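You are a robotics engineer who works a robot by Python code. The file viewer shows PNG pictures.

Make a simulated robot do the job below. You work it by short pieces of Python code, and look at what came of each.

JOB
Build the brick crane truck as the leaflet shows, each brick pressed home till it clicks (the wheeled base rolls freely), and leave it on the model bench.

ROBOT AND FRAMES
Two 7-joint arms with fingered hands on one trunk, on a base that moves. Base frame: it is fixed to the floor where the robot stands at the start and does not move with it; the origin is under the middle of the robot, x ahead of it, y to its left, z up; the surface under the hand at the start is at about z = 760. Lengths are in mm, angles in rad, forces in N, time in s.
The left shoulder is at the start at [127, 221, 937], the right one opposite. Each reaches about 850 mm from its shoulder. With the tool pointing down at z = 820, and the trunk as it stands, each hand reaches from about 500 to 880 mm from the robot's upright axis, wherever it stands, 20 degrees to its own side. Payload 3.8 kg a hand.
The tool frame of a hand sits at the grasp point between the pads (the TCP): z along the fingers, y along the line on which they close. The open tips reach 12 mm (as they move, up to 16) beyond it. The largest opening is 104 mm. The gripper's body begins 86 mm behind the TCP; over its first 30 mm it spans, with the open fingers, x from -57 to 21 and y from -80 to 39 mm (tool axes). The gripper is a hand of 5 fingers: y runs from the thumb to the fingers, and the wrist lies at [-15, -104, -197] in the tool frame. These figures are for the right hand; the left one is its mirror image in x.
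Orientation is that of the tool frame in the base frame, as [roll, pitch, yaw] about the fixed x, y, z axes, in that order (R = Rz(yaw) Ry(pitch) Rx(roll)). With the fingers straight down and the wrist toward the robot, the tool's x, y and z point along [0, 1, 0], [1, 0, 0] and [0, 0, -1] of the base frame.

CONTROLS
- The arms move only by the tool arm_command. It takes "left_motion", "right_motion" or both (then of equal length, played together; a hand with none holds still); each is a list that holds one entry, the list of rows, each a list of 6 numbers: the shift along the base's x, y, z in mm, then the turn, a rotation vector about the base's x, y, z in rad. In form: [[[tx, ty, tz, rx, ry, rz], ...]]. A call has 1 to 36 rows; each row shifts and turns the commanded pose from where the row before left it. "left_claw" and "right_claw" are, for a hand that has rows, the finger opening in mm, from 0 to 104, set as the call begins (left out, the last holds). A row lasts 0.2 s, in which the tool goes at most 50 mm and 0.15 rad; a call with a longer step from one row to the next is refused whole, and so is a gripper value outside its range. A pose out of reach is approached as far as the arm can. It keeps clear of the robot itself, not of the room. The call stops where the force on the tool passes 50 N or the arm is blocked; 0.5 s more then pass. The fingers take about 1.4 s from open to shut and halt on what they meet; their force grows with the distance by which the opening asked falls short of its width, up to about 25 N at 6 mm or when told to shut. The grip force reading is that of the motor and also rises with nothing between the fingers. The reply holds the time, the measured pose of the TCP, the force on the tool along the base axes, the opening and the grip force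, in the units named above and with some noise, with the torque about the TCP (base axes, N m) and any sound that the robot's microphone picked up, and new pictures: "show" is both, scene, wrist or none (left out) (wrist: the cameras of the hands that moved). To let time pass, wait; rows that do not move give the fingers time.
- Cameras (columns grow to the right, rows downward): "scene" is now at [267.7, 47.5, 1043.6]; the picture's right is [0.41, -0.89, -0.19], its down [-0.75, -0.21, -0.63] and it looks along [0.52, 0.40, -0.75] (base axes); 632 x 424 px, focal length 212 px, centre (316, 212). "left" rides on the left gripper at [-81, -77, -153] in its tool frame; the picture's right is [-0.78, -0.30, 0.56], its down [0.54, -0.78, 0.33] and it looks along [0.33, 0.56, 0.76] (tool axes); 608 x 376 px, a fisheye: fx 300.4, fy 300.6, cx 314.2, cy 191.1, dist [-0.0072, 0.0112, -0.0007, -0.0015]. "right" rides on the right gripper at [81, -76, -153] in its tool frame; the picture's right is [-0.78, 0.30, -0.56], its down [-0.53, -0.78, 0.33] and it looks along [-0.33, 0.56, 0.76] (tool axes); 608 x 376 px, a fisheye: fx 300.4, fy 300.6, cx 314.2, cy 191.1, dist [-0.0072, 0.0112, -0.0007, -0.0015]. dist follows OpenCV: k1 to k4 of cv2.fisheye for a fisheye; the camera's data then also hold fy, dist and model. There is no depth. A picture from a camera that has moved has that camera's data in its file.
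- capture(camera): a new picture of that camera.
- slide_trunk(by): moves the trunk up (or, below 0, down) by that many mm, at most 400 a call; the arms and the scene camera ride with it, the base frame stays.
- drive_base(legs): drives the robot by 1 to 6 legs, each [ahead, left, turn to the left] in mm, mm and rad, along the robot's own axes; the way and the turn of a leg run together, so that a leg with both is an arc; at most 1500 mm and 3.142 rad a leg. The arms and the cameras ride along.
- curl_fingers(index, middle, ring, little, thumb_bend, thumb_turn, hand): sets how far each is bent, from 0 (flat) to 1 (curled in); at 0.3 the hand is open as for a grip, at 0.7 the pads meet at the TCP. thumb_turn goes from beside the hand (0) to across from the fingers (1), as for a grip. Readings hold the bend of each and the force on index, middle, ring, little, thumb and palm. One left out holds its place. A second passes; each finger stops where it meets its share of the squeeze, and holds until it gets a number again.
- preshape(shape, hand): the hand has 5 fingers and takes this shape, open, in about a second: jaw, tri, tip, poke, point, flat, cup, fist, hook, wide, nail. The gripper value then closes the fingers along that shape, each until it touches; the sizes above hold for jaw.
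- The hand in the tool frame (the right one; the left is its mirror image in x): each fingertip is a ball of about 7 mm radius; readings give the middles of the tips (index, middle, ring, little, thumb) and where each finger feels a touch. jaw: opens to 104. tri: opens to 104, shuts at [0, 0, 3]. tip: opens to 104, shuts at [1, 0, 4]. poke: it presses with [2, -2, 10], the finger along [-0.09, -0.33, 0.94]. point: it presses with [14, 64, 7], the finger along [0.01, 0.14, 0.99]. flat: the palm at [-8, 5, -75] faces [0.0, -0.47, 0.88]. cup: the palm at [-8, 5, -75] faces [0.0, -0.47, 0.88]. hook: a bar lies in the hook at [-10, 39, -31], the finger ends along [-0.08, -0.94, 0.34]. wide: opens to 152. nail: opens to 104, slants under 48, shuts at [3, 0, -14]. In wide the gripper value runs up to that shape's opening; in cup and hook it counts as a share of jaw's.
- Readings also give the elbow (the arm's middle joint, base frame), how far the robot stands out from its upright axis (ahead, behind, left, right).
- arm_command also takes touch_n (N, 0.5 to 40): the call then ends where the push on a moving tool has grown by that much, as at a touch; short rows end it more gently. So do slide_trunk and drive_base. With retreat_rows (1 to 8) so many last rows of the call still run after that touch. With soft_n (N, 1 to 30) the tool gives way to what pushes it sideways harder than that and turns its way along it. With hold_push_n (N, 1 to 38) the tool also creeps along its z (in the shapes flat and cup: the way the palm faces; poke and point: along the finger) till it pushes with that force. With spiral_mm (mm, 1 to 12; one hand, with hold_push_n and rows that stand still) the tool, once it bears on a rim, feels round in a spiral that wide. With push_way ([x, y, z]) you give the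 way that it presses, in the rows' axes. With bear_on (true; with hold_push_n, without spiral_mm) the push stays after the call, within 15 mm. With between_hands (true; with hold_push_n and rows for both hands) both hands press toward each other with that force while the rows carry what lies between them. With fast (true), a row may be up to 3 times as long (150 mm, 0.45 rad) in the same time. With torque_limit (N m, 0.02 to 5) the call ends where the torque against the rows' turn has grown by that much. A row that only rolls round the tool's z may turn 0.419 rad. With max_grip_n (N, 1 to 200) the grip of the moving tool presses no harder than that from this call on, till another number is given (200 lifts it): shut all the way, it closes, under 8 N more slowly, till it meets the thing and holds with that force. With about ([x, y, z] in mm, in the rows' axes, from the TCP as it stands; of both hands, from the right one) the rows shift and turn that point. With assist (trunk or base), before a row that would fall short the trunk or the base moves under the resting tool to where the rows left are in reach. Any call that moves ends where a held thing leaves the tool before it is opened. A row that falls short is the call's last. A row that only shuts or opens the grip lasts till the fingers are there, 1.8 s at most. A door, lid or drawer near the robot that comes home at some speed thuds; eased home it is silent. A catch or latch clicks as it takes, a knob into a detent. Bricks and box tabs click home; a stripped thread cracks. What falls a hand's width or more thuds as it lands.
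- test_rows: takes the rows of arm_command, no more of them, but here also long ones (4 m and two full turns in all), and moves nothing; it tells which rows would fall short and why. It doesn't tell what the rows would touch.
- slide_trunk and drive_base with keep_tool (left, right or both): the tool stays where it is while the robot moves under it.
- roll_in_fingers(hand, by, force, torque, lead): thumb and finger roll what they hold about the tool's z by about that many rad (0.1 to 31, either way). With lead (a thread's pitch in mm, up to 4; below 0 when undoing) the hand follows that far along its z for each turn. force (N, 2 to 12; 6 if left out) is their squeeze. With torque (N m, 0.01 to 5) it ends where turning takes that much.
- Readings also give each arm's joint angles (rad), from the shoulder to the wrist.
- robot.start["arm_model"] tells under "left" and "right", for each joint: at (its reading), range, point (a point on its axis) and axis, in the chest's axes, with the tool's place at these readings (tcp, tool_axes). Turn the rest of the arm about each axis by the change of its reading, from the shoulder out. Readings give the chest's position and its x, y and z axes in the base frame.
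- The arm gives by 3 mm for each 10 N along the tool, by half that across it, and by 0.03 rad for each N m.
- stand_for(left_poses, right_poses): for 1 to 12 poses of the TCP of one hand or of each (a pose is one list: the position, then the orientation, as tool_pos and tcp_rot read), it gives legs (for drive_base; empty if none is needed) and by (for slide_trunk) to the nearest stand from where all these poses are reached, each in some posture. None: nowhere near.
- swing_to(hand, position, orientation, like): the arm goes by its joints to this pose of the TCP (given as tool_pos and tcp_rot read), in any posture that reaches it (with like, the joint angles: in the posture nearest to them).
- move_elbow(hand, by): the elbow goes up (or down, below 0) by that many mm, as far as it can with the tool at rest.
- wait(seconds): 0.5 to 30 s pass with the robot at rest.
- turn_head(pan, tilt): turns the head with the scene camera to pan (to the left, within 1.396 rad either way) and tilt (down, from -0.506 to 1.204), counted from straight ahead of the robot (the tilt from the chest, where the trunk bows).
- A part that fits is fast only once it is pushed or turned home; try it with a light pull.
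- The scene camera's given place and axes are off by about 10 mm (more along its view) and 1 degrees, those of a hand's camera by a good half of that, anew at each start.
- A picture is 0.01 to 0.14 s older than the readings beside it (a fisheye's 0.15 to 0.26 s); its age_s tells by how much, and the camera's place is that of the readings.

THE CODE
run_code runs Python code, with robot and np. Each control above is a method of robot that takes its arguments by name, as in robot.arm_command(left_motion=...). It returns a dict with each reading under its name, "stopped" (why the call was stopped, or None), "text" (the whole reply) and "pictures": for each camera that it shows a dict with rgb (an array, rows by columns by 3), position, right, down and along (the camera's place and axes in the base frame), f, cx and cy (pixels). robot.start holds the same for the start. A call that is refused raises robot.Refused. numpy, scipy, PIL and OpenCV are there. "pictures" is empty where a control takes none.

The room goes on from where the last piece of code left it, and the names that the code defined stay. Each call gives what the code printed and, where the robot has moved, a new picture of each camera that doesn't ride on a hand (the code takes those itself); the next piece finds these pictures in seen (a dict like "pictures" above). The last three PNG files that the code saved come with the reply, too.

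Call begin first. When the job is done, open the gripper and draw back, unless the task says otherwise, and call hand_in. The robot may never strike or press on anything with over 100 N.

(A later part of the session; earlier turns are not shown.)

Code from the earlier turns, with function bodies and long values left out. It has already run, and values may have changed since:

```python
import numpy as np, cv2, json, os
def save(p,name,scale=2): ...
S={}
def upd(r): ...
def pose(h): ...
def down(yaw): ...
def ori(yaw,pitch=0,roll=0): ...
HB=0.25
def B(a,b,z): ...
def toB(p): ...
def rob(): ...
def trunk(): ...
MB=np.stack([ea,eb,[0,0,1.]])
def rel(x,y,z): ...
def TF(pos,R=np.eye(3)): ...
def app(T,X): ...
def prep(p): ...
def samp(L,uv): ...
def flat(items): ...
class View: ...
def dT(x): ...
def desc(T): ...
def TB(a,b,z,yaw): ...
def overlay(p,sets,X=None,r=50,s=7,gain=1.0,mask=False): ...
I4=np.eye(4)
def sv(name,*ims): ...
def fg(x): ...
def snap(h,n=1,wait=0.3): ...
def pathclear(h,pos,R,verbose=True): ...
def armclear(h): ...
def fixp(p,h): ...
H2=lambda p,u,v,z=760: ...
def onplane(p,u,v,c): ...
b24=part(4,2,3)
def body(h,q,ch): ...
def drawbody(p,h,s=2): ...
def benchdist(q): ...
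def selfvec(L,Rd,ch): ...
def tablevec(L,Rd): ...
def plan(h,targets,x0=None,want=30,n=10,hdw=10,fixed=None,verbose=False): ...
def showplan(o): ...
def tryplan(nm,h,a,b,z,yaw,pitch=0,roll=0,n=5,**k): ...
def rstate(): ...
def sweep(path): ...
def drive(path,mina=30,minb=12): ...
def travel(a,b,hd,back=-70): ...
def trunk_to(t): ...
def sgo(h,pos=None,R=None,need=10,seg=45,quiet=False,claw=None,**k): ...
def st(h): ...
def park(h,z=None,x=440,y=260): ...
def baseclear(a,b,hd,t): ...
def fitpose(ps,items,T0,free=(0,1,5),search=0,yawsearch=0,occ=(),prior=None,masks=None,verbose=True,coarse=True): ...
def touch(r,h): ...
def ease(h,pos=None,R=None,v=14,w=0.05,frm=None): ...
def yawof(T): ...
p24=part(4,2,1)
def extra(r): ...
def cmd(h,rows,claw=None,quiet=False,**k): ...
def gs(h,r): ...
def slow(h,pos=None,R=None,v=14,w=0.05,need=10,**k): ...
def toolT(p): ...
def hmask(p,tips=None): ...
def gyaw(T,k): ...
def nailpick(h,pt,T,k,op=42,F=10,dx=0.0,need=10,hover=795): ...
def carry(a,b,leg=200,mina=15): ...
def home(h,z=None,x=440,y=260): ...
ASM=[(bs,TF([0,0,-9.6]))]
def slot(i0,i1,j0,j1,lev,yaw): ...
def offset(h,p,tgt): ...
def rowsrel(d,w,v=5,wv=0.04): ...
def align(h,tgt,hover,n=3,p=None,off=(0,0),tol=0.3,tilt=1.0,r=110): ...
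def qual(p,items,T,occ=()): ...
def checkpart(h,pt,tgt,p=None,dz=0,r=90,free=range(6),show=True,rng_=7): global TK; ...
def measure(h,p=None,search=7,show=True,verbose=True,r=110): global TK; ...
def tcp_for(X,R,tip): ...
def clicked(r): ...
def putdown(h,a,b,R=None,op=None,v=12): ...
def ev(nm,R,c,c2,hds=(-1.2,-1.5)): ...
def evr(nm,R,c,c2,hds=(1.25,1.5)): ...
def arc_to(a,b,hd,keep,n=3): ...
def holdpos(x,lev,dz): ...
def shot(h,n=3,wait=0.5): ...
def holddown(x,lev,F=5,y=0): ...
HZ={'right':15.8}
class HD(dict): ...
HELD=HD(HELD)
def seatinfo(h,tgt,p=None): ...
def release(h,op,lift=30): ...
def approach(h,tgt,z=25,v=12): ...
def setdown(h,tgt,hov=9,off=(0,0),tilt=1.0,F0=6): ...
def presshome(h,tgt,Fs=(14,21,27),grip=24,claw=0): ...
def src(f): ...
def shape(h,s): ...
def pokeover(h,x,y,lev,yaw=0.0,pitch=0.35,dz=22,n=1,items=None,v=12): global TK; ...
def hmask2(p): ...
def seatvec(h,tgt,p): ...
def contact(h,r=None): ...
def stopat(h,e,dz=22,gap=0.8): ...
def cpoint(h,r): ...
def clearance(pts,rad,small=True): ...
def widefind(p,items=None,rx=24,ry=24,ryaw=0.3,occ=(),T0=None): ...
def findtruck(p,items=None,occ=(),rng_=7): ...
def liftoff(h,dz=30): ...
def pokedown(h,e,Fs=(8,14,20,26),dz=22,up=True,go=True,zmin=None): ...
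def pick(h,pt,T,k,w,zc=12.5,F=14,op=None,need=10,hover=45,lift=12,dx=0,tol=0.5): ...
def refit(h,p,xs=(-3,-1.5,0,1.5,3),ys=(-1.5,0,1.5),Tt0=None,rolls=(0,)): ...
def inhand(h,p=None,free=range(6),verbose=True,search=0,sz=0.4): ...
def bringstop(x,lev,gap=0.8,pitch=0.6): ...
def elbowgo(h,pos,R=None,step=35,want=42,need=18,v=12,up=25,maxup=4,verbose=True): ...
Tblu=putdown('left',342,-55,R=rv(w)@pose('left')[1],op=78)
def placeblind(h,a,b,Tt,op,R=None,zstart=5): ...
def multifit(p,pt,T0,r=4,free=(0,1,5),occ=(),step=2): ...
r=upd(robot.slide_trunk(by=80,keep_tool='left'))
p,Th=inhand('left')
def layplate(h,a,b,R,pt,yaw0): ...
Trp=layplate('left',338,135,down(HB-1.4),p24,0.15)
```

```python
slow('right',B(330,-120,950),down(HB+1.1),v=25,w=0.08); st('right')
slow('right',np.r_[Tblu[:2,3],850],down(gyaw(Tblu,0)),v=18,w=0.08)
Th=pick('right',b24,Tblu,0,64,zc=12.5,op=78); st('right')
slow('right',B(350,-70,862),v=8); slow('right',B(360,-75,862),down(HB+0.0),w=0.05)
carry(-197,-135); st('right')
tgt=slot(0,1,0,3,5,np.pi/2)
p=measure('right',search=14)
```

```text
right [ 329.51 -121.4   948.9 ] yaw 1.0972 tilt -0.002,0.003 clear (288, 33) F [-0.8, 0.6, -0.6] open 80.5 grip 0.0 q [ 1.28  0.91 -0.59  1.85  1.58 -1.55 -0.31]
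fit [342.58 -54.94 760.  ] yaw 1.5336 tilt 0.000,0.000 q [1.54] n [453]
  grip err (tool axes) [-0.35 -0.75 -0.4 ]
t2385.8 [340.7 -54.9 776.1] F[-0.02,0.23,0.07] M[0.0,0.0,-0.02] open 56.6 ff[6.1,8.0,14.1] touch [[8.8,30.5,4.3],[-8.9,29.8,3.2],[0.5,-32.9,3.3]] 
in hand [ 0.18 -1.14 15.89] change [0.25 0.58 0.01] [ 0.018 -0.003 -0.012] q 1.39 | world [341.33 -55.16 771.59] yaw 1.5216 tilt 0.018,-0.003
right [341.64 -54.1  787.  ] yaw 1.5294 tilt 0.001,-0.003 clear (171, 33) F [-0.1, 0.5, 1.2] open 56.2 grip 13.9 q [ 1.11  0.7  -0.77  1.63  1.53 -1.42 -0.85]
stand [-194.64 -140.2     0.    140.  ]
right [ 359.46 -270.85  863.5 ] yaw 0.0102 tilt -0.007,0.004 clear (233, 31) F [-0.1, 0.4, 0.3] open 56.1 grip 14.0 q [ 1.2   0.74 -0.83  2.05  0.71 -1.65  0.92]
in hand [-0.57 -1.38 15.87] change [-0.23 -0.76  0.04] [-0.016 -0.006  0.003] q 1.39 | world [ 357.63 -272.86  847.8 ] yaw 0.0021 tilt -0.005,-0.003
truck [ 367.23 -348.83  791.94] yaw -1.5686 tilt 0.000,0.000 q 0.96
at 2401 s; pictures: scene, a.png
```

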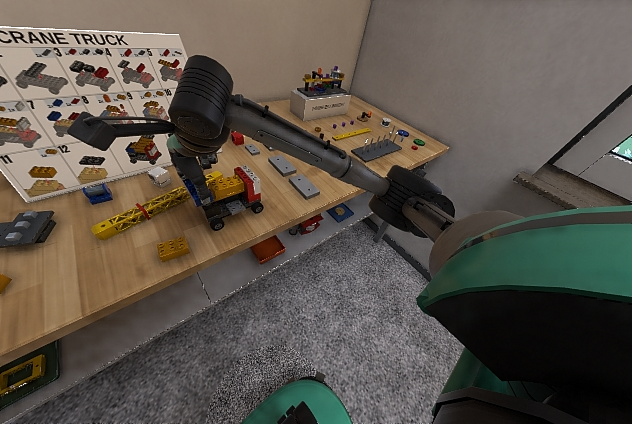

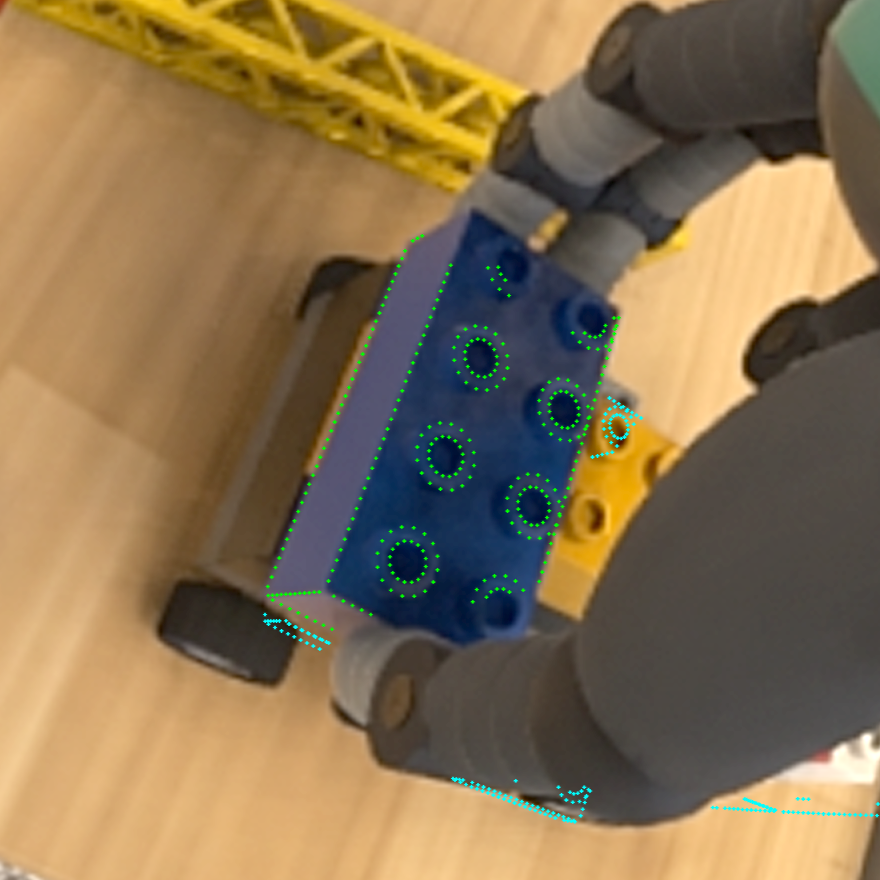

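```python
TK=TB(371.2,-334.1,792.2,-1.572)
slow('right',B(372,-280,885),v=8); slow('right',B(385,-345,888),v=10)
p=measure('right',search=7); sv('b.png',overlay(p,[(ASM,TK)],X=app(TK,[-40,0,20]),r=100,s=4,gain=1.4)); TK0=TK.copy()
G_=TK@tgt; Tt=HELD['right'][1]
slow('right',G_[:3,3]+B(0,5,45)-pose('right')[1]@Tt[:3,3],v=10)
slow('right',G_[:3,3]+B(0,4,12)-pose('right')[1]@Tt[:3,3],v=7)
p=measure('right',search=0); print(offset('right',p,tgt)[:2])
```

```text
in hand [-0.65 -1.61 15.86] change [-0.23 -0.07  0.01] [-0.005 -0.001 -0.001] q 1.46 | world [ 383.99 -342.44  872.6 ] yaw 0.0016 tilt -0.011,-0.004
truck [ 371.54 -333.32  792.08] yaw -1.5719 tilt 0.000,0.000 q 1.49
in hand [-0.53 -1.51 15.86] change [0.1  0.12 0.01] [ 0.005 -0.002  0.002] q 1.39 | world [ 373.68 -279.82  837.61] yaw 0.0031 tilt -0.004,-0.007
truck [ 371.4  -334.4   792.62] yaw -1.5738 tilt 0.000,0.000 q 1.36
(array([ -0.443,  -6.903, -12.997]), array([ 0.002,  0.008, -0.006]))
at 2410 s; pictures: scene, b.png, a.png
```

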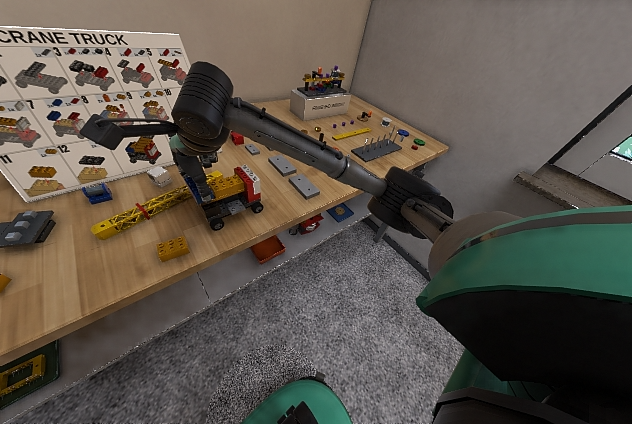

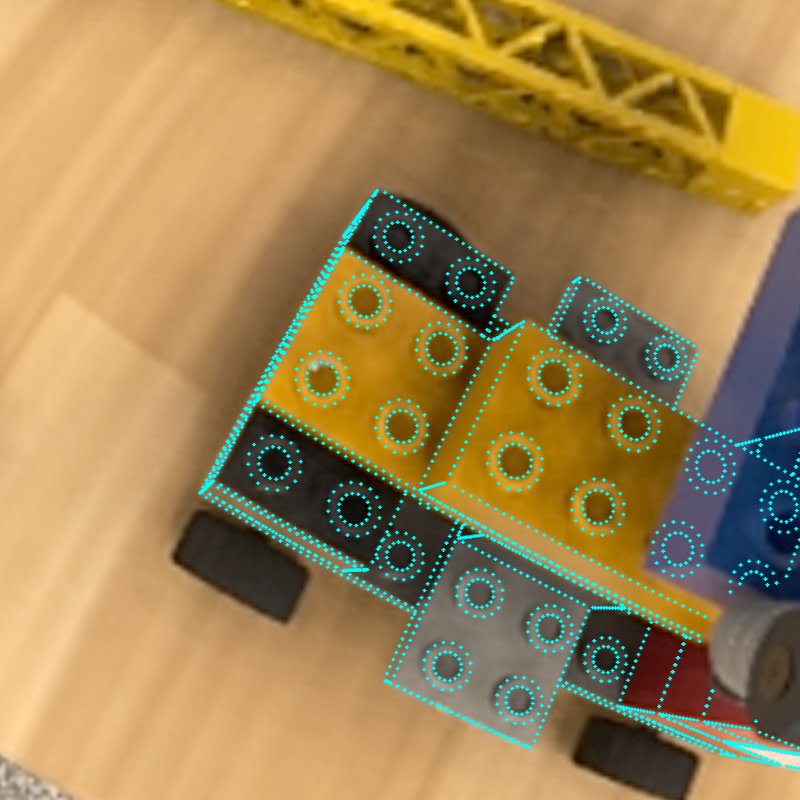

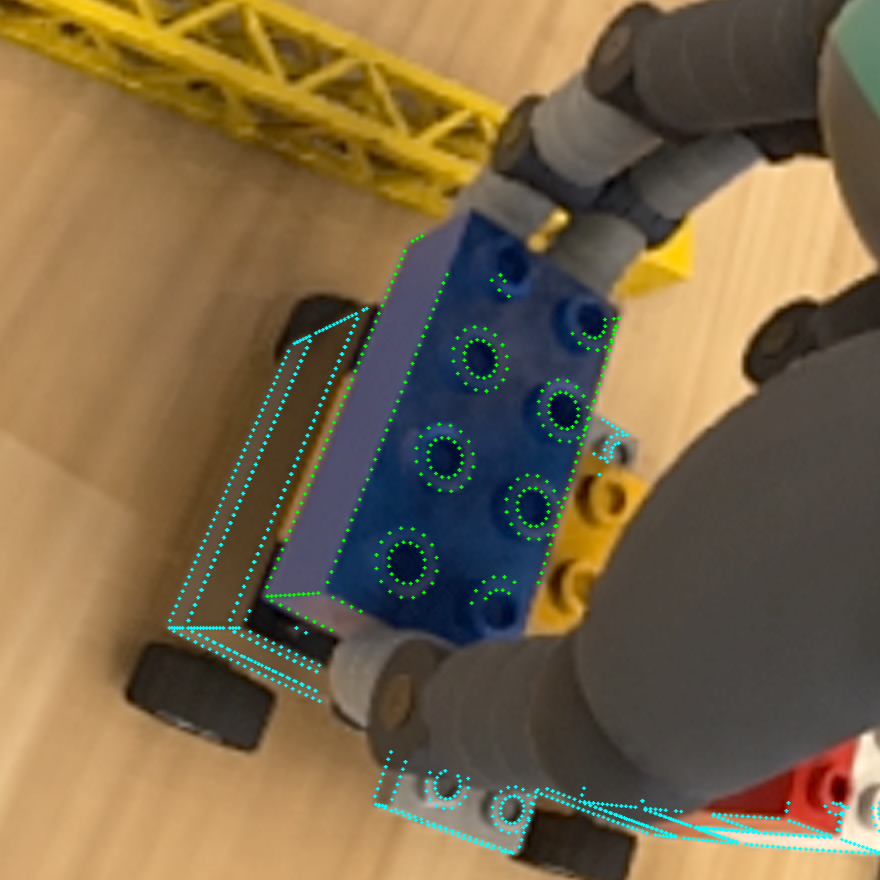

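```python
measure.__defaults__=(None,0,True,True,110)
p,d,w=align('right',tgt,9,n=1,p=p,off=(-2.5,0),tol=0.5)
p,d,w=align('right',tgt,6.5,n=2,p=p,off=(-0.3,0),tol=0.35)
r=cmd('right',[[d[0],d[1],-0.4,0,0,w[2]]]+[[0,0,-0.6,0,0,0]]*10,touch_n=2)
r=cmd('right',[[0]*6]*5,hold_push_n=5,push_way=[0,0,-1])
p=measure('right'); seatvec('right',tgt,p)
```

```text
err [-2.13 -4.08 -4.  ] [ 0.004  0.007 -0.006] truck [ 371.4  -334.4   792.62] yaw -1.5738 ti inhand [-0.53 -1.51 15.86]
  err [0.15 0.01 1.24] [-0.004 -0.002  0.003] truck [ 370.19 -333.49  792.66] yaw -1.5713 ti inhand [-0.45 -1.53 15.85]
  err [ 0.15 -2.19 -1.26] [-0.004 -0.002  0.003] truck [ 370.19 -333.49  792.66] yaw -1.5713 ti inhand [-0.45 -1.53 15.85]
  err [-0.3   0.54  0.62] [-0.004  0.003 -0.002] truck [ 370.14 -333.31  792.39] yaw -1.5719 ti inhand [-0.38 -1.54 15.84]
  err [ 1.49  0.41 -0.24] [ 0.006 -0.002 -0.001] truck [ 370.75 -332.86  792.49] yaw -1.5705 ti inhand [-0.47 -1.54 15.85]
t2416.7 [ 373.5 -283.5  842.7] F[0.1,-0.1,1.3] M[0.02,-0.01,-0.03] open 56.5 ff[5.4,8.1,14.0] touch [[8.4,29.9,4.3],[-9.0,29.0,3.0],[-0.5,-34.1,2.7]] TOUCHSTOP
t2417.9 [ 373.2 -283.3  842.3] F[0.3,0.02,3.24] M[0.0,-0.02,-0.02] open 57.2 ff[6.0,8.8,14.3] touch [[8.1,29.9,3.8],[-8.7,29.7,3.2],[-0.4,-33.4,2.5]] 
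in hand [-1.01 -1.24 15.82] change [ 0.31 -0.54  0.03] [ 0.001 -0.011  0.009] q 1.37 | world [ 371.82 -284.45  826.9 ] yaw 0.0092 tilt -0.005,-0.012
truck [ 370.65 -333.05  792.36] yaw -1.5723 tilt 0.000,0.000 q 1.37
  d (to target) bench [-1.1  -0.6  -2.54] sight [ 0.37 -0.45 -0.81] rot [ 0.005  0.012 -0.011]
   if proud 0: lateral needed [-2.26  0.83] depth err 3.14
   if proud 3.6: lateral needed [-0.61 -1.19] depth err -1.31
   if proud 4.4: lateral needed [-0.25 -1.64] depth err -2.3
at 2418 s; pictures: scene, a.png
```

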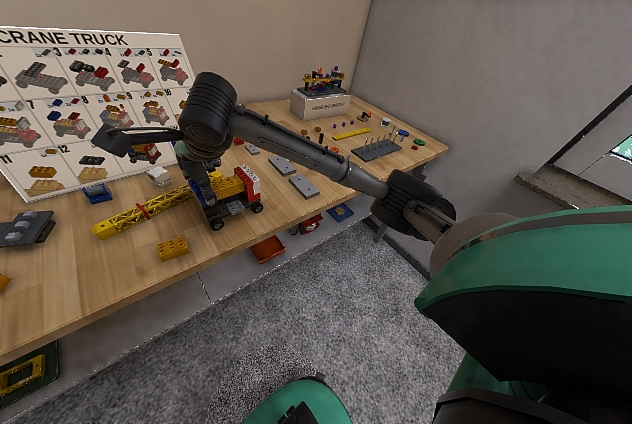

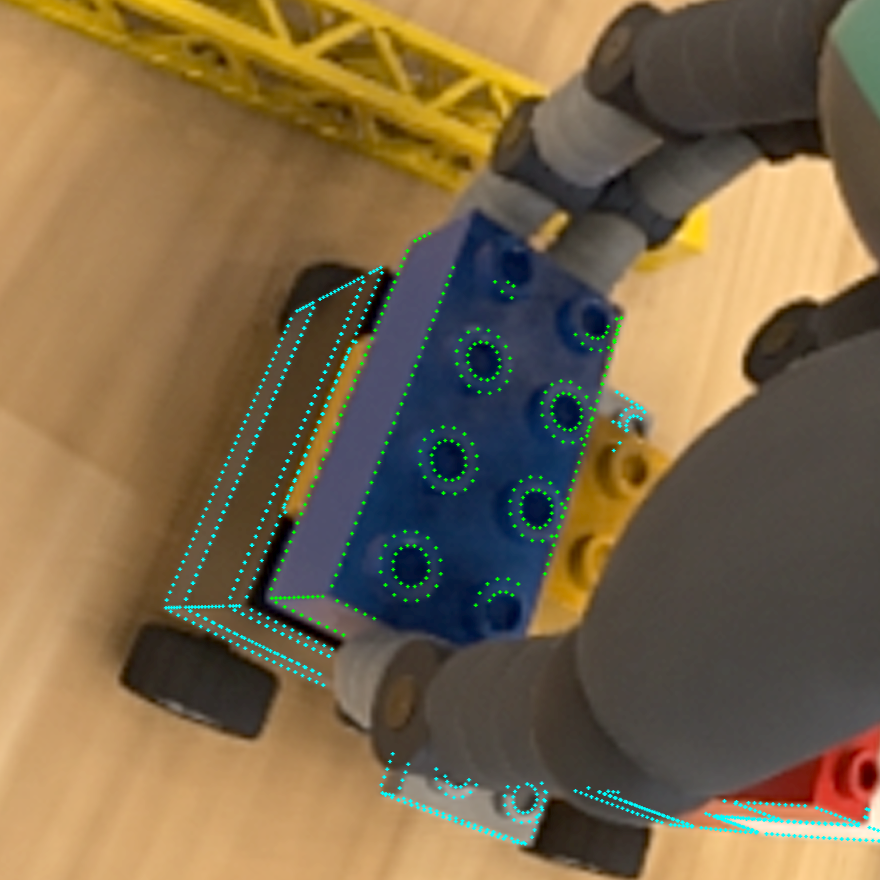

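```python
ok=presshome('right',tgt,Fs=(10,14,18),grip=24,claw=30); print(ok); p=measure('right'); seatvec('right',tgt,p)
```

```text
t2419.4 [ 373.  -283.4  843. ] F[-0.76,-0.46,5.55] M[0.0,-0.04,0.02] open 53.5 ff[10.2,13.7,24.8] touch [[9.0,30.0,3.5],[-8.4,30.9,2.5],[-1.2,-33.9,3.1]] 
t2420.9 [ 373.  -283.   842.7] F[-0.84,-0.3,8.72] M[0.0,-0.02,0.07] open 53.3 ff[10.7,13.9,25.1] touch [[9.0,29.5,3.5],[-8.1,30.7,2.5],[-0.1,-33.8,3.8]] 
t2422.4 [ 373.1 -283.5  841.3] F[-0.35,-0.09,13.42] M[0.03,0.03,0.04] open 52.9 ff[10.7,13.6,25.3] touch [[8.2,29.7,3.7],[-8.1,29.4,3.0],[-0.2,-33.7,3.0]] 
t2423.8 [ 373.1 -282.6  842.9] F[-0.4,0.02,16.83] M[0.0,0.03,0.04] open 52.9 ff[10.8,14.1,25.1] touch [[7.9,30.5,3.9],[-7.8,30.6,3.5],[0.0,-34.2,3.1]] 
  seat: height 2.97 cross 1.49 along sight -1.02 rot [ 0.003  0.021 -0.009] truck [ 371.32 -332.29  792.98] yaw -1.5717 
False
in hand [-1.03 -0.42 15.8 ] change [ 0.06  0.02 -0.02] [ 0.001 -0.002 -0.   ] q 1.34 | world [ 372.94 -283.76  827.18] yaw 0.0079 tilt -0.003,-0.023
truck [ 371.33 -332.32  793.03] yaw -1.5717 tilt 0.000,0.000 q 1.37
  d (to target) bench [-1.57 -0.56 -2.15] sight [ 0.38 -0.45 -0.81] rot [ 0.003  0.023 -0.009]
   if proud 0: lateral needed [-2.59  0.63] depth err 2.67
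   if proud 3.6: lateral needed [-0.88 -1.36] depth err -1.79
   if proud 4.4: lateral needed [-0.51 -1.81] depth err -2.78
at 2425 s; pictures: scene, a.png
```

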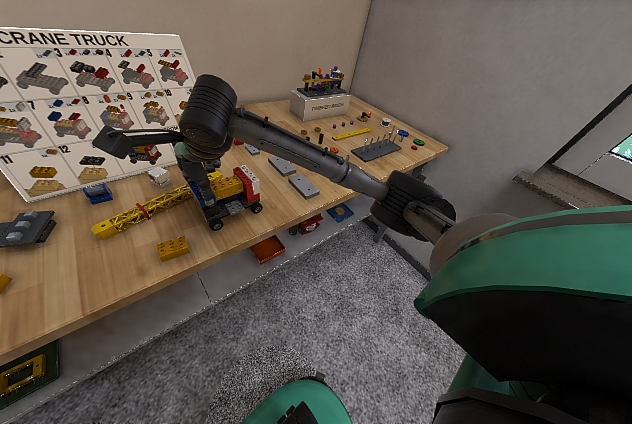

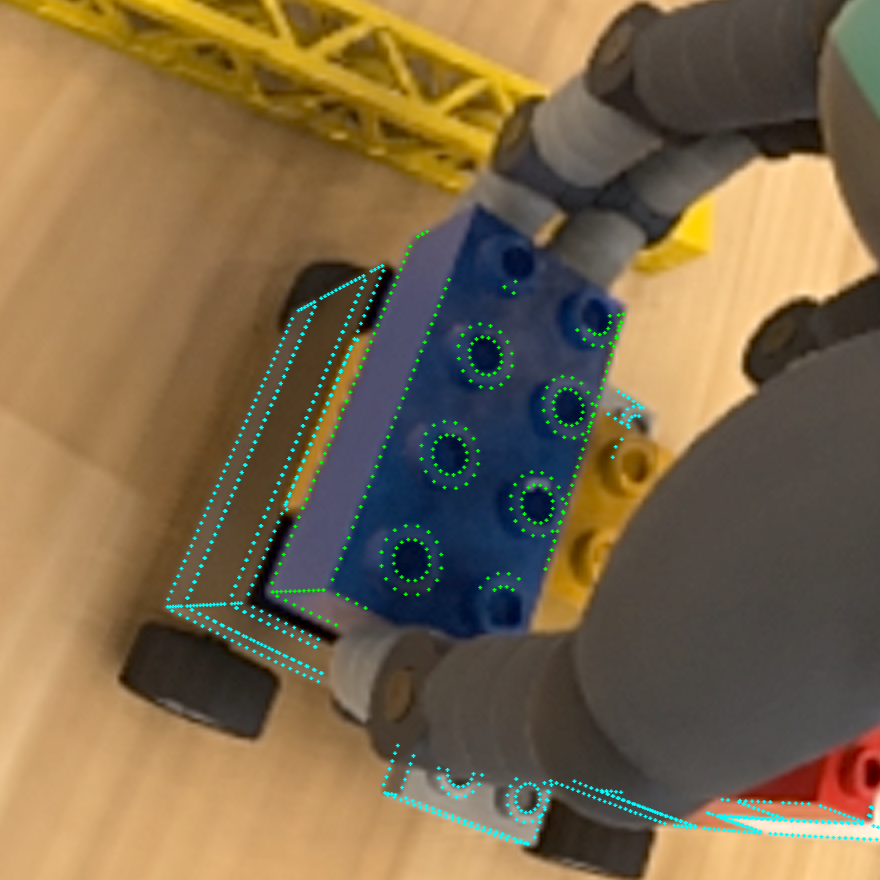

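```python
cmd('right',[[0]*6]*4,hold_push_n=2,push_way=[0,0,-1],claw=44,max_grip_n=14,quiet=True)
cmd('right',[[0,0,1.2,0,0,0]]*2+[[0]*6])
p=measure('right',verbose=False); d,s=seatvec('right',tgt,p)
p,d,w=align('right',tgt,5.5,n=2,p=p,off=(0.3,0),tol=0.35)
r=cmd('right',[[d[0]*0.6,d[1]*0.6,-0.4,0,0,0]]+[[0,0,-0.6,0,0,0]]*10,touch_n=2)
r=cmd('right',[[0]*6]*5,hold_push_n=5,push_way=[0,0,-1])
p=measure('right'); seatvec('right',tgt,p)
```

```text
t2426.9 [ 373.  -284.3  844.4] F[-1.0,0.2,0.3] M[0.0,-0.02,-0.05] open 56.0 ff[6.3,7.8,14.1] touch [[9.4,29.4,3.6],[-8.0,29.1,4.7],[-0.7,-33.8,2.4]] 
  d (to target) bench [-0.46 -1.08 -3.87] sight [ 0.37 -0.45 -0.81] rot [-0.025 -0.003 -0.002]
   if proud 0: lateral needed [-2.21  1.05] depth err 4.75
   if proud 3.6: lateral needed [-0.58 -0.93] depth err 0.33
   if proud 4.4: lateral needed [-0.22 -1.37] depth err -0.65
  err [-0.46 -1.38  1.63] [-0.025 -0.003 -0.002] truck [ 370.68 -332.7   792.82] yaw -1.5719 ti inhand [ 0.15 -1.73 15.84]
  err [-0.79 -0.76  1.04] [-0.004 -0.002  0.006] truck [ 371.67 -333.02  792.58] yaw -1.5711 ti inhand [ 0.15 -1.69 15.84]
  err [ 0.23 -0.74 -0.54] [ 0.001  0.003 -0.004] truck [ 371.5  -334.13  793.03] yaw -1.5729 ti inhand [ 0.16 -1.71 15.84]
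t2432.1 [ 372.9 -284.9  842.5] F[-0.4,0.4,0.9] M[0.0,-0.02,0.0] open 56.4 ff[6.0,8.9,14.5] touch [[9.4,28.8,4.0],[-7.9,29.1,3.6],[-0.6,-34.3,3.5]] TOUCHSTOP
t2433.4 [ 372.6 -283.9  841.6] F[1.12,0.27,3.26] M[0.02,0.03,0.08] open 56.4 ff[6.3,9.1,14.8] touch [[8.8,28.6,3.9],[-7.6,29.1,2.7],[0.2,-34.0,2.6]] 
in hand [-0.12 -1.37 15.8 ] change [ 0.34 -0.27  0.05] [-0.011 -0.016  0.007] q 1.43 | world [ 371.47 -285.34  826.04] yaw 0.0116 tilt -0.011,-0.024
truck [ 370.56 -332.41  792.67] yaw -1.5673 tilt 0.000,0.000 q 1.37
  d (to target) bench [-1.09  0.93 -1.37] sight [ 0.38 -0.47 -0.8 ] rot [ 0.011  0.024 -0.008]
   if proud 0: lateral needed [-1.74  1.74] depth err 1.73
   if proud 3.6: lateral needed [-0.02 -0.39] depth err -2.8
   if proud 4.4: lateral needed [ 0.36 -0.86] depth err -3.8
at 2434 s; pictures: scene, a.png
```

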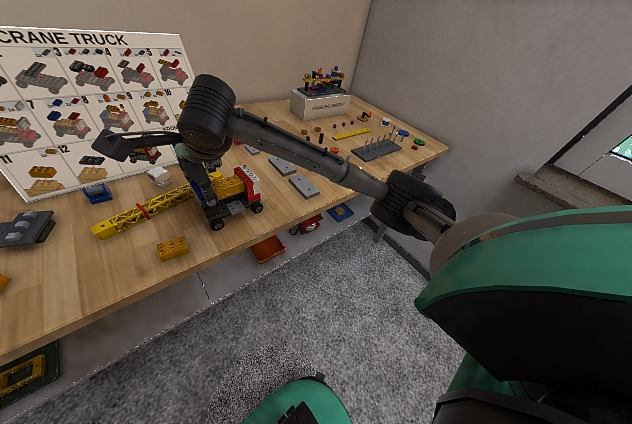

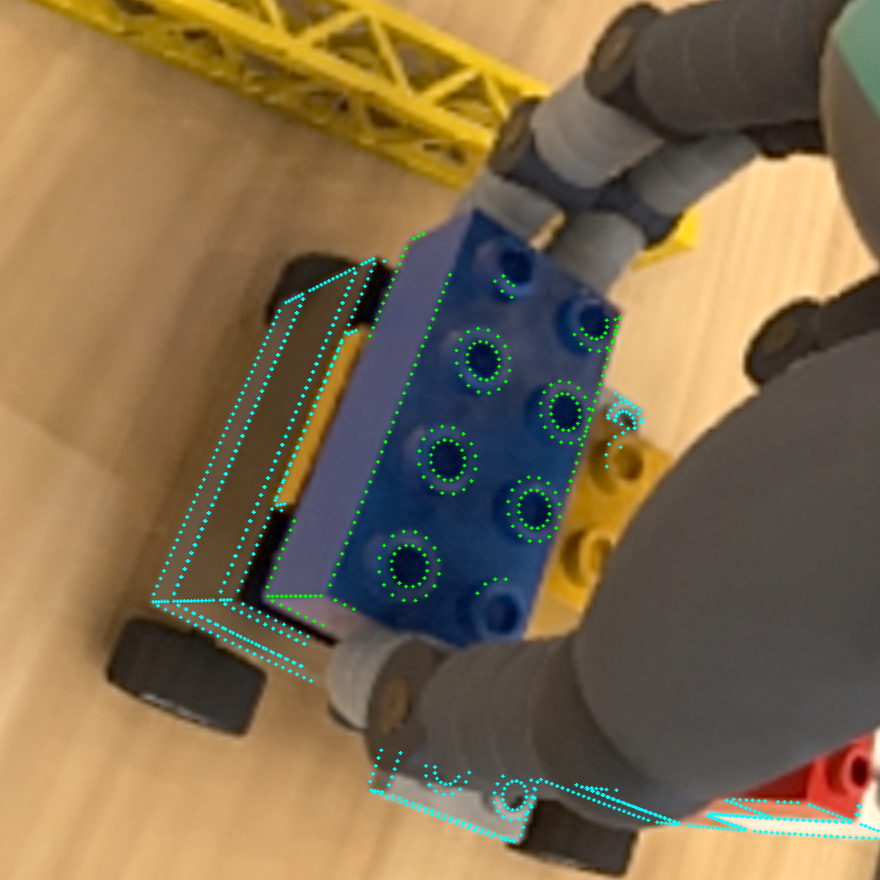

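```python
ok=presshome('right',tgt,Fs=(10,14,18,22),grip=24,claw=30); print(ok)
if ok:
    release('right',76,lift=40); slow('right',pose('right')[0]+B(10,-40,10),v=10)
    p,T=checkpart('right',b24,tgt)
```

```text
t2434.9 [ 372.3 -284.   841.3] F[-0.65,-0.31,5.81] M[0.01,0.05,0.04] open 53.0 ff[10.9,13.3,25.0] touch [[7.6,29.8,3.9],[-7.3,30.3,2.9],[0.2,-35.2,4.3]] 
t2436.3 [ 372.1 -285.1  841.4] F[-0.37,-0.25,8.51] M[0.05,0.04,0.01] open 52.9 ff[11.4,14.0,24.9] touch [[8.8,29.3,4.6],[-7.9,29.8,3.1],[0.1,-34.2,2.7]] 
['heard: click']
t2437.8 [ 373.2 -284.2  838.7] F[-0.06,0.26,10.99] M[0.02,0.07,-0.04] open 52.8 ff[11.2,13.8,25.0] touch [[7.9,29.5,4.3],[-9.4,30.4,2.4],[0.3,-34.2,2.9]] 
  seat: height 0.43 cross 0.37 along sight -3.16 rot [ 0.002  0.025 -0.009] truck [ 370.92 -332.26  792.9 ] yaw -1.5704 
True
height only -0.34 q 1.65 | free [-0.16  0.18  0.35] [-0.    -0.003 -0.001] q 1.66 | truck [ 370.2  -333.07  792.65] yaw -1.5733  q 1.52
at 2447 s; pictures: scene, a.png
```

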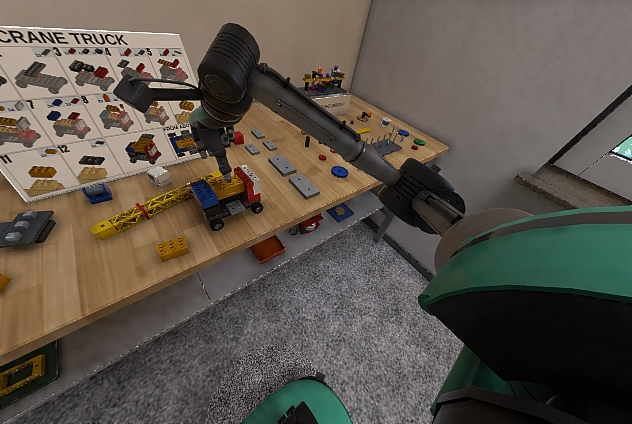

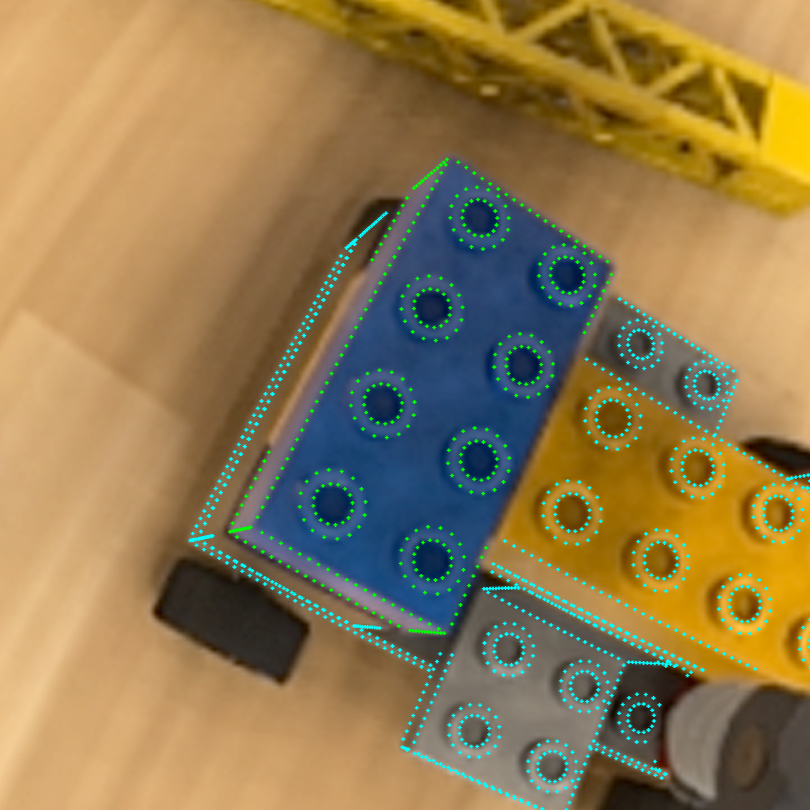

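```python
ASM.append((b24,tgt))
slow('right',B(345,-290,905),down(HB+1.55),v=14,w=0.08); shape('right','nail'); cmd('right',[[0]*6]*3,claw=42,quiet=True)
carry(-197,275,leg=450); st('right')
slow('right',np.r_[Trp[:2,3],830],down(gyaw(Trp,1)),v=14)
HZ.pop('right',None)
Th=nailpick('right',p24,Trp,1,dx=-0.8); st('right')
```

```text
stand [-195.38  277.26    0.    140.  ]
right [341.18 126.42 904.4 ] yaw 1.5514 tilt -0.002,0.007 clear (118, 33) F [-0.1, 0.5, -0.5] open 42.3 grip 0.0 q [ 1.29  0.71 -0.65  1.62  1.64 -1.67 -0.79]
fit [338.06 136.58 760.  ] yaw 0.1296 tilt 0.000,0.000 q [1.59] n [380]
fit [338.84 137.21 760.  ] yaw 0.1303 tilt 0.000,0.000 q [1.45] n [316]
offset [-1.35  0.89  5.94]
t2467.6 [339.4 138.4 754.1] F[-0.11,0.07,1.03] M[0.02,-0.04,-0.03] open 43.4 ff[0.6,0.1,0.8] touch [[5.2,24.8,-7.3],-,[-1.6,-23.7,-6.6]] 
t2470.2 [337.6 137.5 754.6] F[0.08,-0.12,3.06] M[0.01,0.03,0.04] open 26.8 ff[10.0,0.0,9.1] touch [[0.2,14.6,-10.1],-,[-0.2,-15.9,-9.2]] 
t2471.7 [336.5 138.4 760.7] F[0.28,0.01,-0.07] M[0.02,-0.04,-0.03] open 26.2 ff[8.8,0.0,8.7] touch [[1.0,14.8,-9.8],-,[0.0,-16.7,-8.5]] 
in hand [-0.41 -0.07 -6.52] change [-0.39 -0.07  0.02] [-0.006 -0.073 -0.029] q 1.28 | world [337.68 138.45 767.09] yaw 0.1014 tilt -0.005,-0.073
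right [336.46 138.26 760.5 ] yaw 1.7024 tilt -0.004,0.002 clear (52, 33) F [-0.4, -0.4, 0.2] open 26.2 grip 9.9 q [ 1.06  0.67 -0.72  1.53  1.55 -1.52 -1.11]
at 2472 s; pictures: scene, a.png
```

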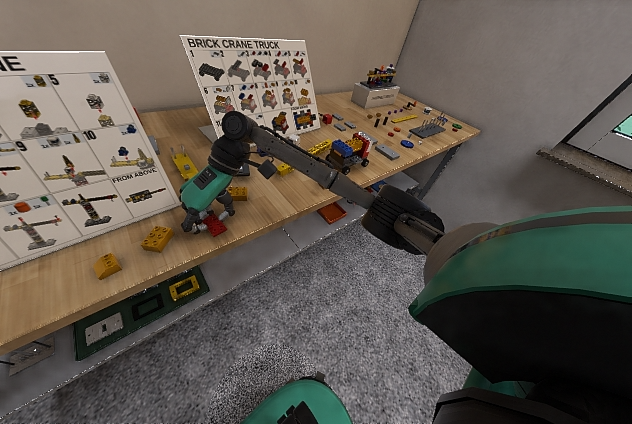

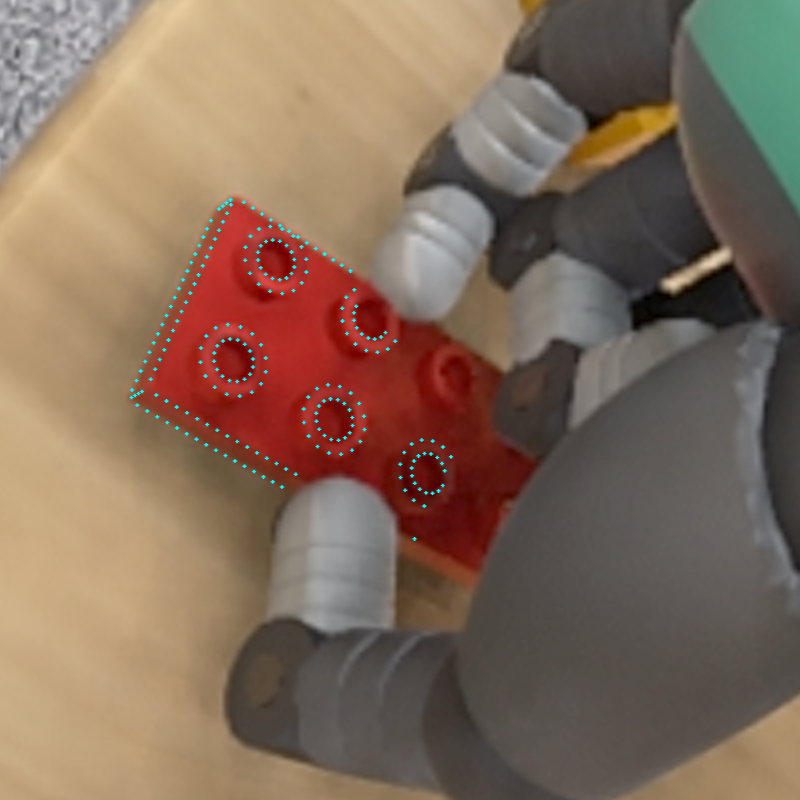

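```python
slow('right',B(350,135,868),down(HB+1.6),v=8); p,T=inhand('right')
carry(-190,-235,leg=520); st('right')
tgt=slot(6,7,0,3,9,np.pi/2)
approach('right',tgt,z=20)
p=measure('right',search=7)
p,d,w=align('right',tgt,10,n=2,p=p,tol=0.5)
```

```text
in hand [-0.46 -0.19 -6.5 ] change [ 0.06 -0.11 -0.03] [ 0.013 -0.019  0.023] q 1.49 | world [351.09 134.52 874.38] yaw 0.0243 tilt 0.008,-0.090
stand [-191.23 -229.11    0.01  140.  ]
right [ 358.15 -374.24  867.3 ] yaw 1.6004 tilt -0.001,-0.001 clear (222, 35) F [0.0, 0.8, 0.0] open 26.3 grip 9.8 q [ 1.23  0.66 -0.65  1.56  1.6  -1.65 -0.89]
in hand [ 0.2  -0.31 -6.5 ] change [-0.66 -0.13  0.07] [-0.01   0.032  0.019] q 1.47 | world [ 369.31 -381.44  873.44] yaw 0.0205 tilt -0.004,-0.054
truck [ 370.03 -331.73  792.41] yaw -1.5694 tilt 0.000,0.000 q 1.53
  err [  0.79   1.71 -13.42] [ 0.003  0.054 -0.019] truck [ 370.03 -331.73  792.41] yaw -1.5694 ti inhand [ 0.2  -0.31 -6.5 ]
  err [ 0.38  0.33 -0.48] [-0.005  0.029  0.016] truck [ 370.36 -332.53  792.82] yaw -1.5687 ti inhand [-0.1  -0.25 -6.49]
  err [-0.43 -0.22  0.19] [ 0.008  0.007 -0.005] truck [ 371.26 -332.67  793.52] yaw -1.5699 ti inhand [-0.19 -0.19 -6.5 ]
at 2484 s; pictures: scene, a.png
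```

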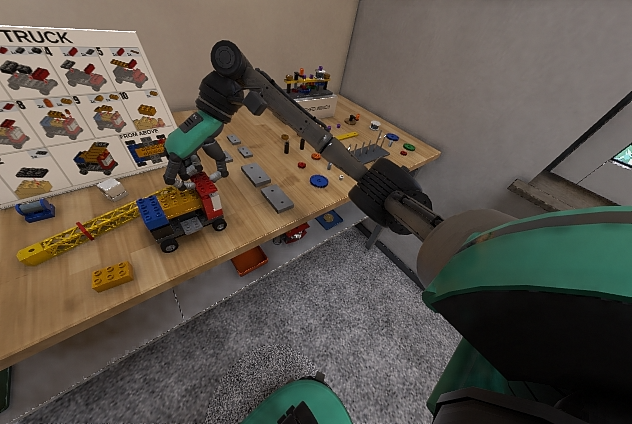

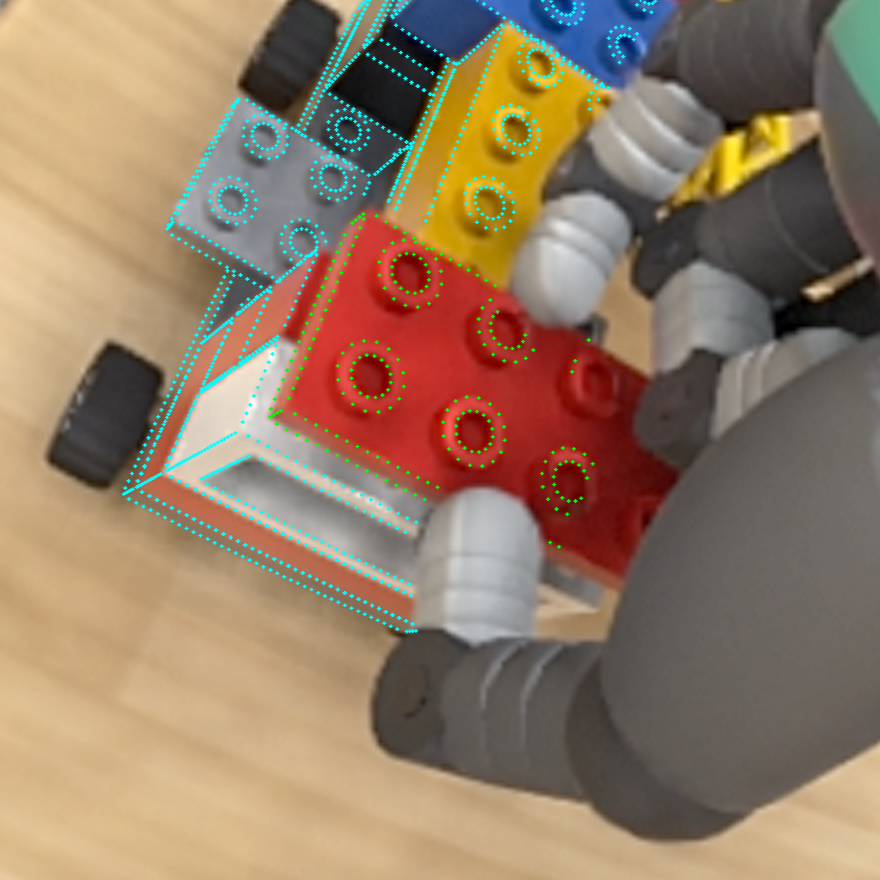

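```python
p,d,w=align('right',tgt,6.5,n=2,p=p,tol=0.35)
r=cmd('right',[[d[0]*0.7,d[1]*0.7,-0.4,0,0,w[2]*0.7]]+[[0,0,-0.6,0,0,0]]*9,touch_n=1.5)
r=cmd('right',[[0]*6]*4,hold_push_n=2.5,push_way=[0,0,-1])
p=measure('right'); seatvec('right',tgt,p)
```

```text
err [-0.43 -0.22 -3.31] [ 0.008  0.007 -0.005] truck [ 371.26 -332.67  793.52] yaw -1.5699 ti inhand [-0.19 -0.19 -6.5 ]
  err [-0.15 -1.08 -0.01] [-0.005  0.004  0.004] truck [ 370.44 -332.98  792.79] yaw -1.5693 ti inhand [-0.21 -0.2  -6.49]
  err [0.5  0.93 0.76] [ 0.004 -0.003  0.004] truck [ 371.15 -332.18  792.83] yaw -1.5710 ti inhand [-0.16 -0.33 -6.51]
t2488.3 [ 369.7 -380.6  848. ] F[-0.6,-1.1,1.6] M[0.0,-0.01,0.03] open 25.8 ff[9.2,0.0,9.4] touch [[0.1,15.7,-9.7],-,[0.5,-17.6,-9.0]] TOUCHSTOP
t2489.6 [ 369.4 -380.5  847.9] F[0.46,0.15,2.2] M[-0.07,0.02,0.03] open 26.1 ff[10.0,0.1,10.1] touch [[0.3,15.8,-9.7],-,[0.1,-17.3,-9.2]] 
in hand [ 0.38 -0.84 -6.49] change [-0.54 -0.51  0.03] [ 0.024 -0.012 -0.016] q 1.53 | world [ 369.89 -381.33  854.86] yaw -0.0113 tilt 0.019,-0.009
truck [ 370.56 -332.18  793.2 ] yaw -1.5693 tilt 0.000,0.000 q 1.54
  d (to target) bench [ 0.74  1.15 -4.06] sight [ 0.41  0.42 -0.81] rot [-0.019  0.009  0.013]
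   if proud 0: lateral needed [-1.3  -0.97] depth err 5.01
   if proud 3.6: lateral needed [0.52 0.91] depth err 0.56
   if proud 4.4: lateral needed [0.92 1.33] depth err -0.43
at 2490 s; pictures: scene, a.png
```

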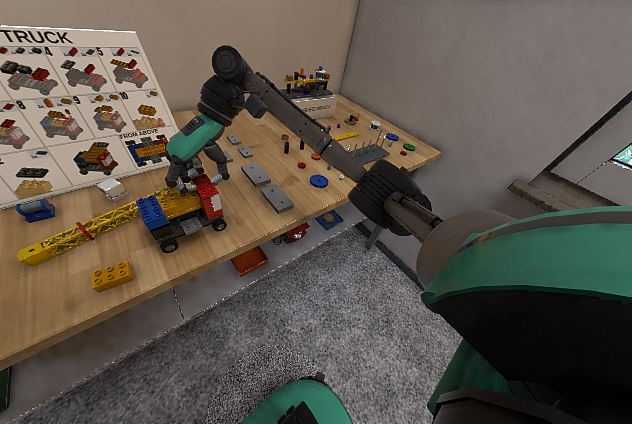

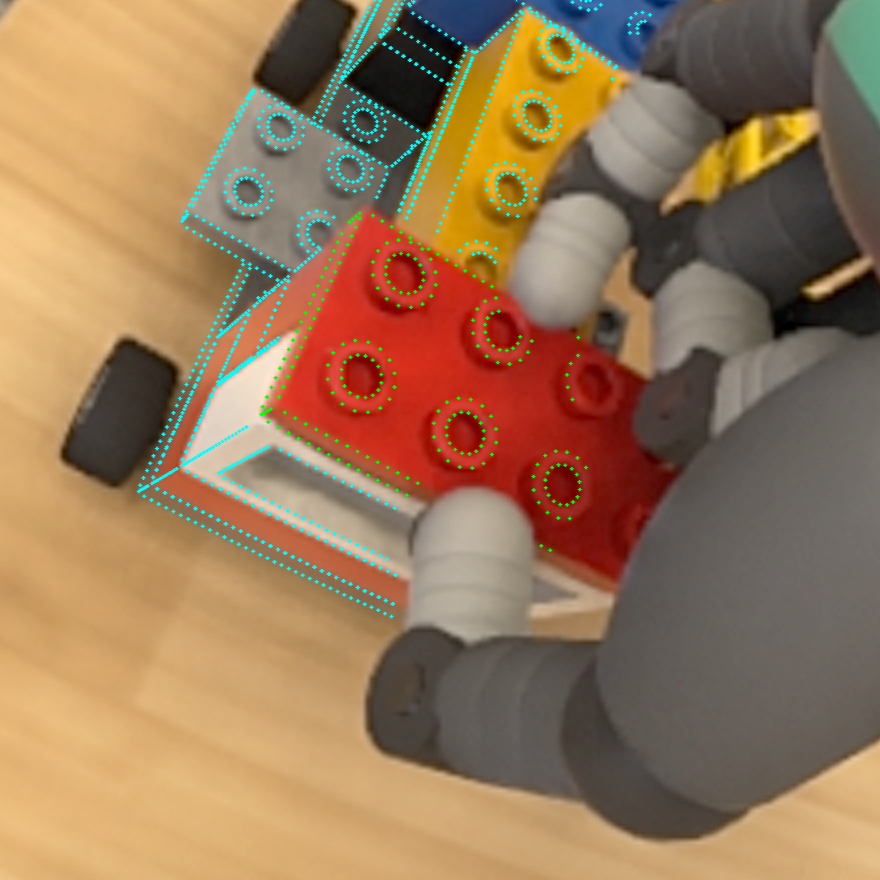

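```python
def lat(h,tgt,p,hgt=3.6):
    d,w,Th=offset(h,p,tgt); s=Th[:3,3]+[0,0,15]-p['position']; s/=np.linalg.norm(s); return d-(d[2]+hgt)/s[2]*s,w,-d[2]
def reseat(h,tgt,p=None,tol=0.6,n=4,F=2.5,tn=1.5,hgt=3.9,gain=1.0):
    for it in range(n+1):
        p=p or measure(h,verbose=False); e,w,ht=lat(h,tgt,p,hgt); e[2]=0; print(f'  seat {it}: lateral',toB(e)[:2].round(2),f'height {ht:.2f} rot',(MB@w).round(3),'tool z',round(p['tool'][0][2],1))
        if (np.linalg.norm(e)<tol and abs(w[2])<0.02) or it==n: break
        wz=0 if HELD[h][0]['kind']=='round' else w[2]*0.8
        cmd(h,[[0,0,1.0,0,0,0]]*2+[[e[0]*gain,e[1]*gain,0,0,0,wz]]+[[0]*6]+[[0,0,-0.6,0,0,0]]*8,touch_n=tn+1.5,quiet=True)
        cmd(h,[[0]*6]*3,hold_push_n=F,push_way=[0,0,-1],quiet=True); p=None
    return p
p=reseat('right',tgt,p); seatvec('right',tgt,p)
```

```text
seat 0: lateral [0.67 1.07] height 4.06 rot [-0.019  0.009  0.013] tool z 848.4
  seat 1: lateral [0.08 0.37] height 3.03 rot [0.006 0.012 0.009] tool z 847.0
  d (to target) bench [-0.36 -0.09 -3.03] sight [ 0.41  0.43 -0.81] rot [0.006 0.012 0.009]
   if proud 0: lateral needed [-1.88 -1.69] depth err 3.76
   if proud 3.6: lateral needed [-0.07  0.21] depth err -0.7
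   if proud 4.4: lateral needed [0.33 0.64] depth err -1.69
at 2494 s; pictures: scene, a.png
```

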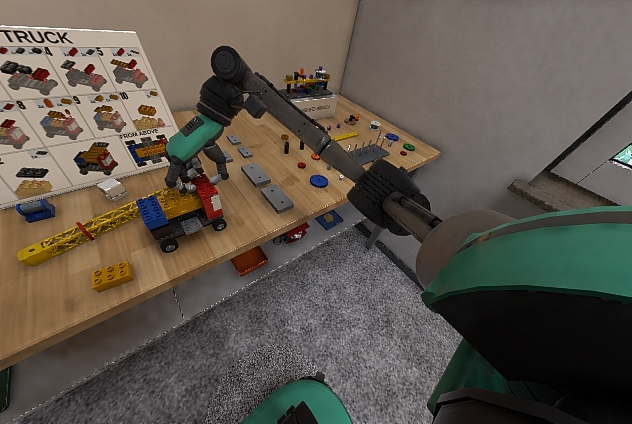

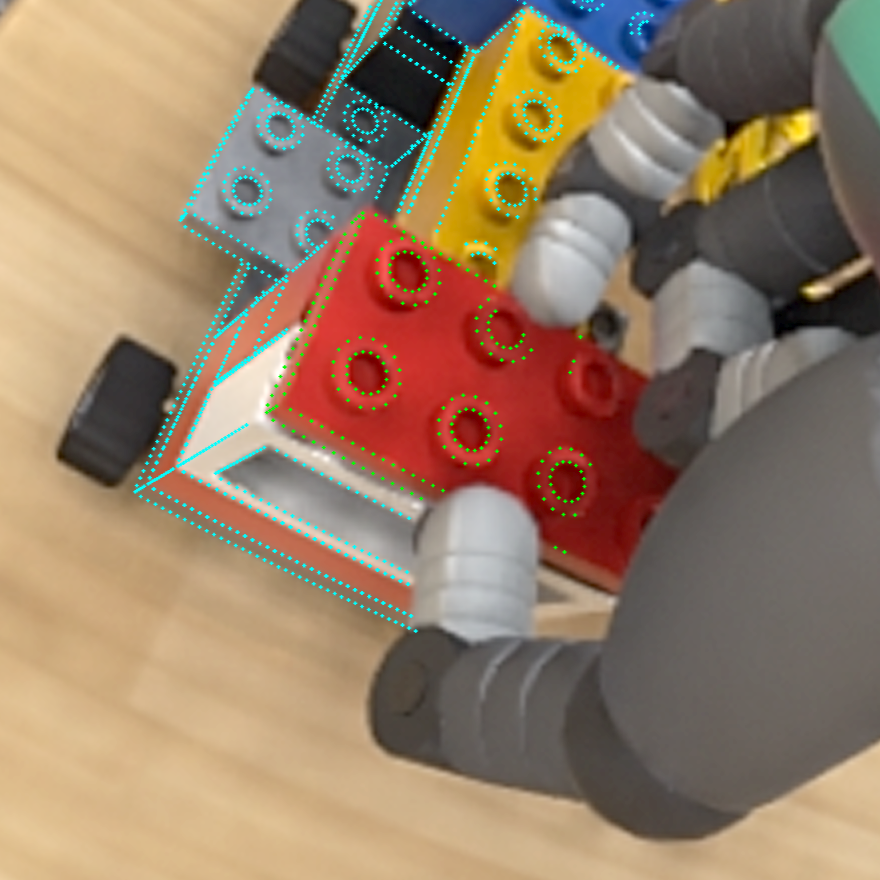

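```python
cmd('right',[[0,0,0.3,0,0,0]]+[[0]*6]*5,claw=35); HELD.pop('right')
cmd('right',[[0,0,1.5,0,0,0]]*2+rowsrel(np.array([0,0,47.]),np.zeros(3),v=6),quiet=True)
shape('right','poke')
IT=ASM+[(p24,tgt@TF([0,0,3.6]))]
slow('right',None,ori(HB+0.7,0.2),w=0.07)
e=pokeover('right',48,0,10.5,yaw=0.6,pitch=0.2,items=IT,n=1)
p,T=checkpart('right',p24,tgt,dz=3.6)
bringstop(-48,8); st('left')
```

```text
t2496.3 [ 371.4 -380.8  846. ] F[0.04,-0.01,0.19] M[0.0,0.01,-0.01] open 34.6 ff[0.0,0.0,0.0] touchNone 
  tip err [-0.8 -1.2 -1.6] [ 370.7  -332.58  792.36] yaw -1.5684  1.5
height only 3.73 q 1.47 | free [0.62 0.27 2.88] [0.011 0.004 0.003] q 1.51 | truck [ 370.41 -332.62  792.56] yaw -1.5710  q 1.49
  stop err [ 0.9 -0.7 -0.6]
t2518.6 [ 373.8 -283.5  853.9] F[-0.2,-0.1,0.1] M[0.02,0.0,0.0] open 0.0 ff[0.1,0.1,0.1] touchNone TOUCHSTOP
t2519.2 [ 373.8 -283.6  854.1] F[-0.02,-0.43,-0.09] M[0.05,0.02,0.03] open 0.0 ff[0.0,0.0,0.0] touchNone 
  stop tip [-46.9   0.   59.7]
left [ 373.76 -283.59  854.1 ] yaw -1.6117 tilt -0.004,-0.604 clear (216, 33) F [-0.9, 0.1, 0.4] open 0.0 grip 0.0 q [ 1.16  0.38 -0.77  1.35  1.89 -1.16 -1.1 ]
at 2519 s; pictures: scene, a.png
```

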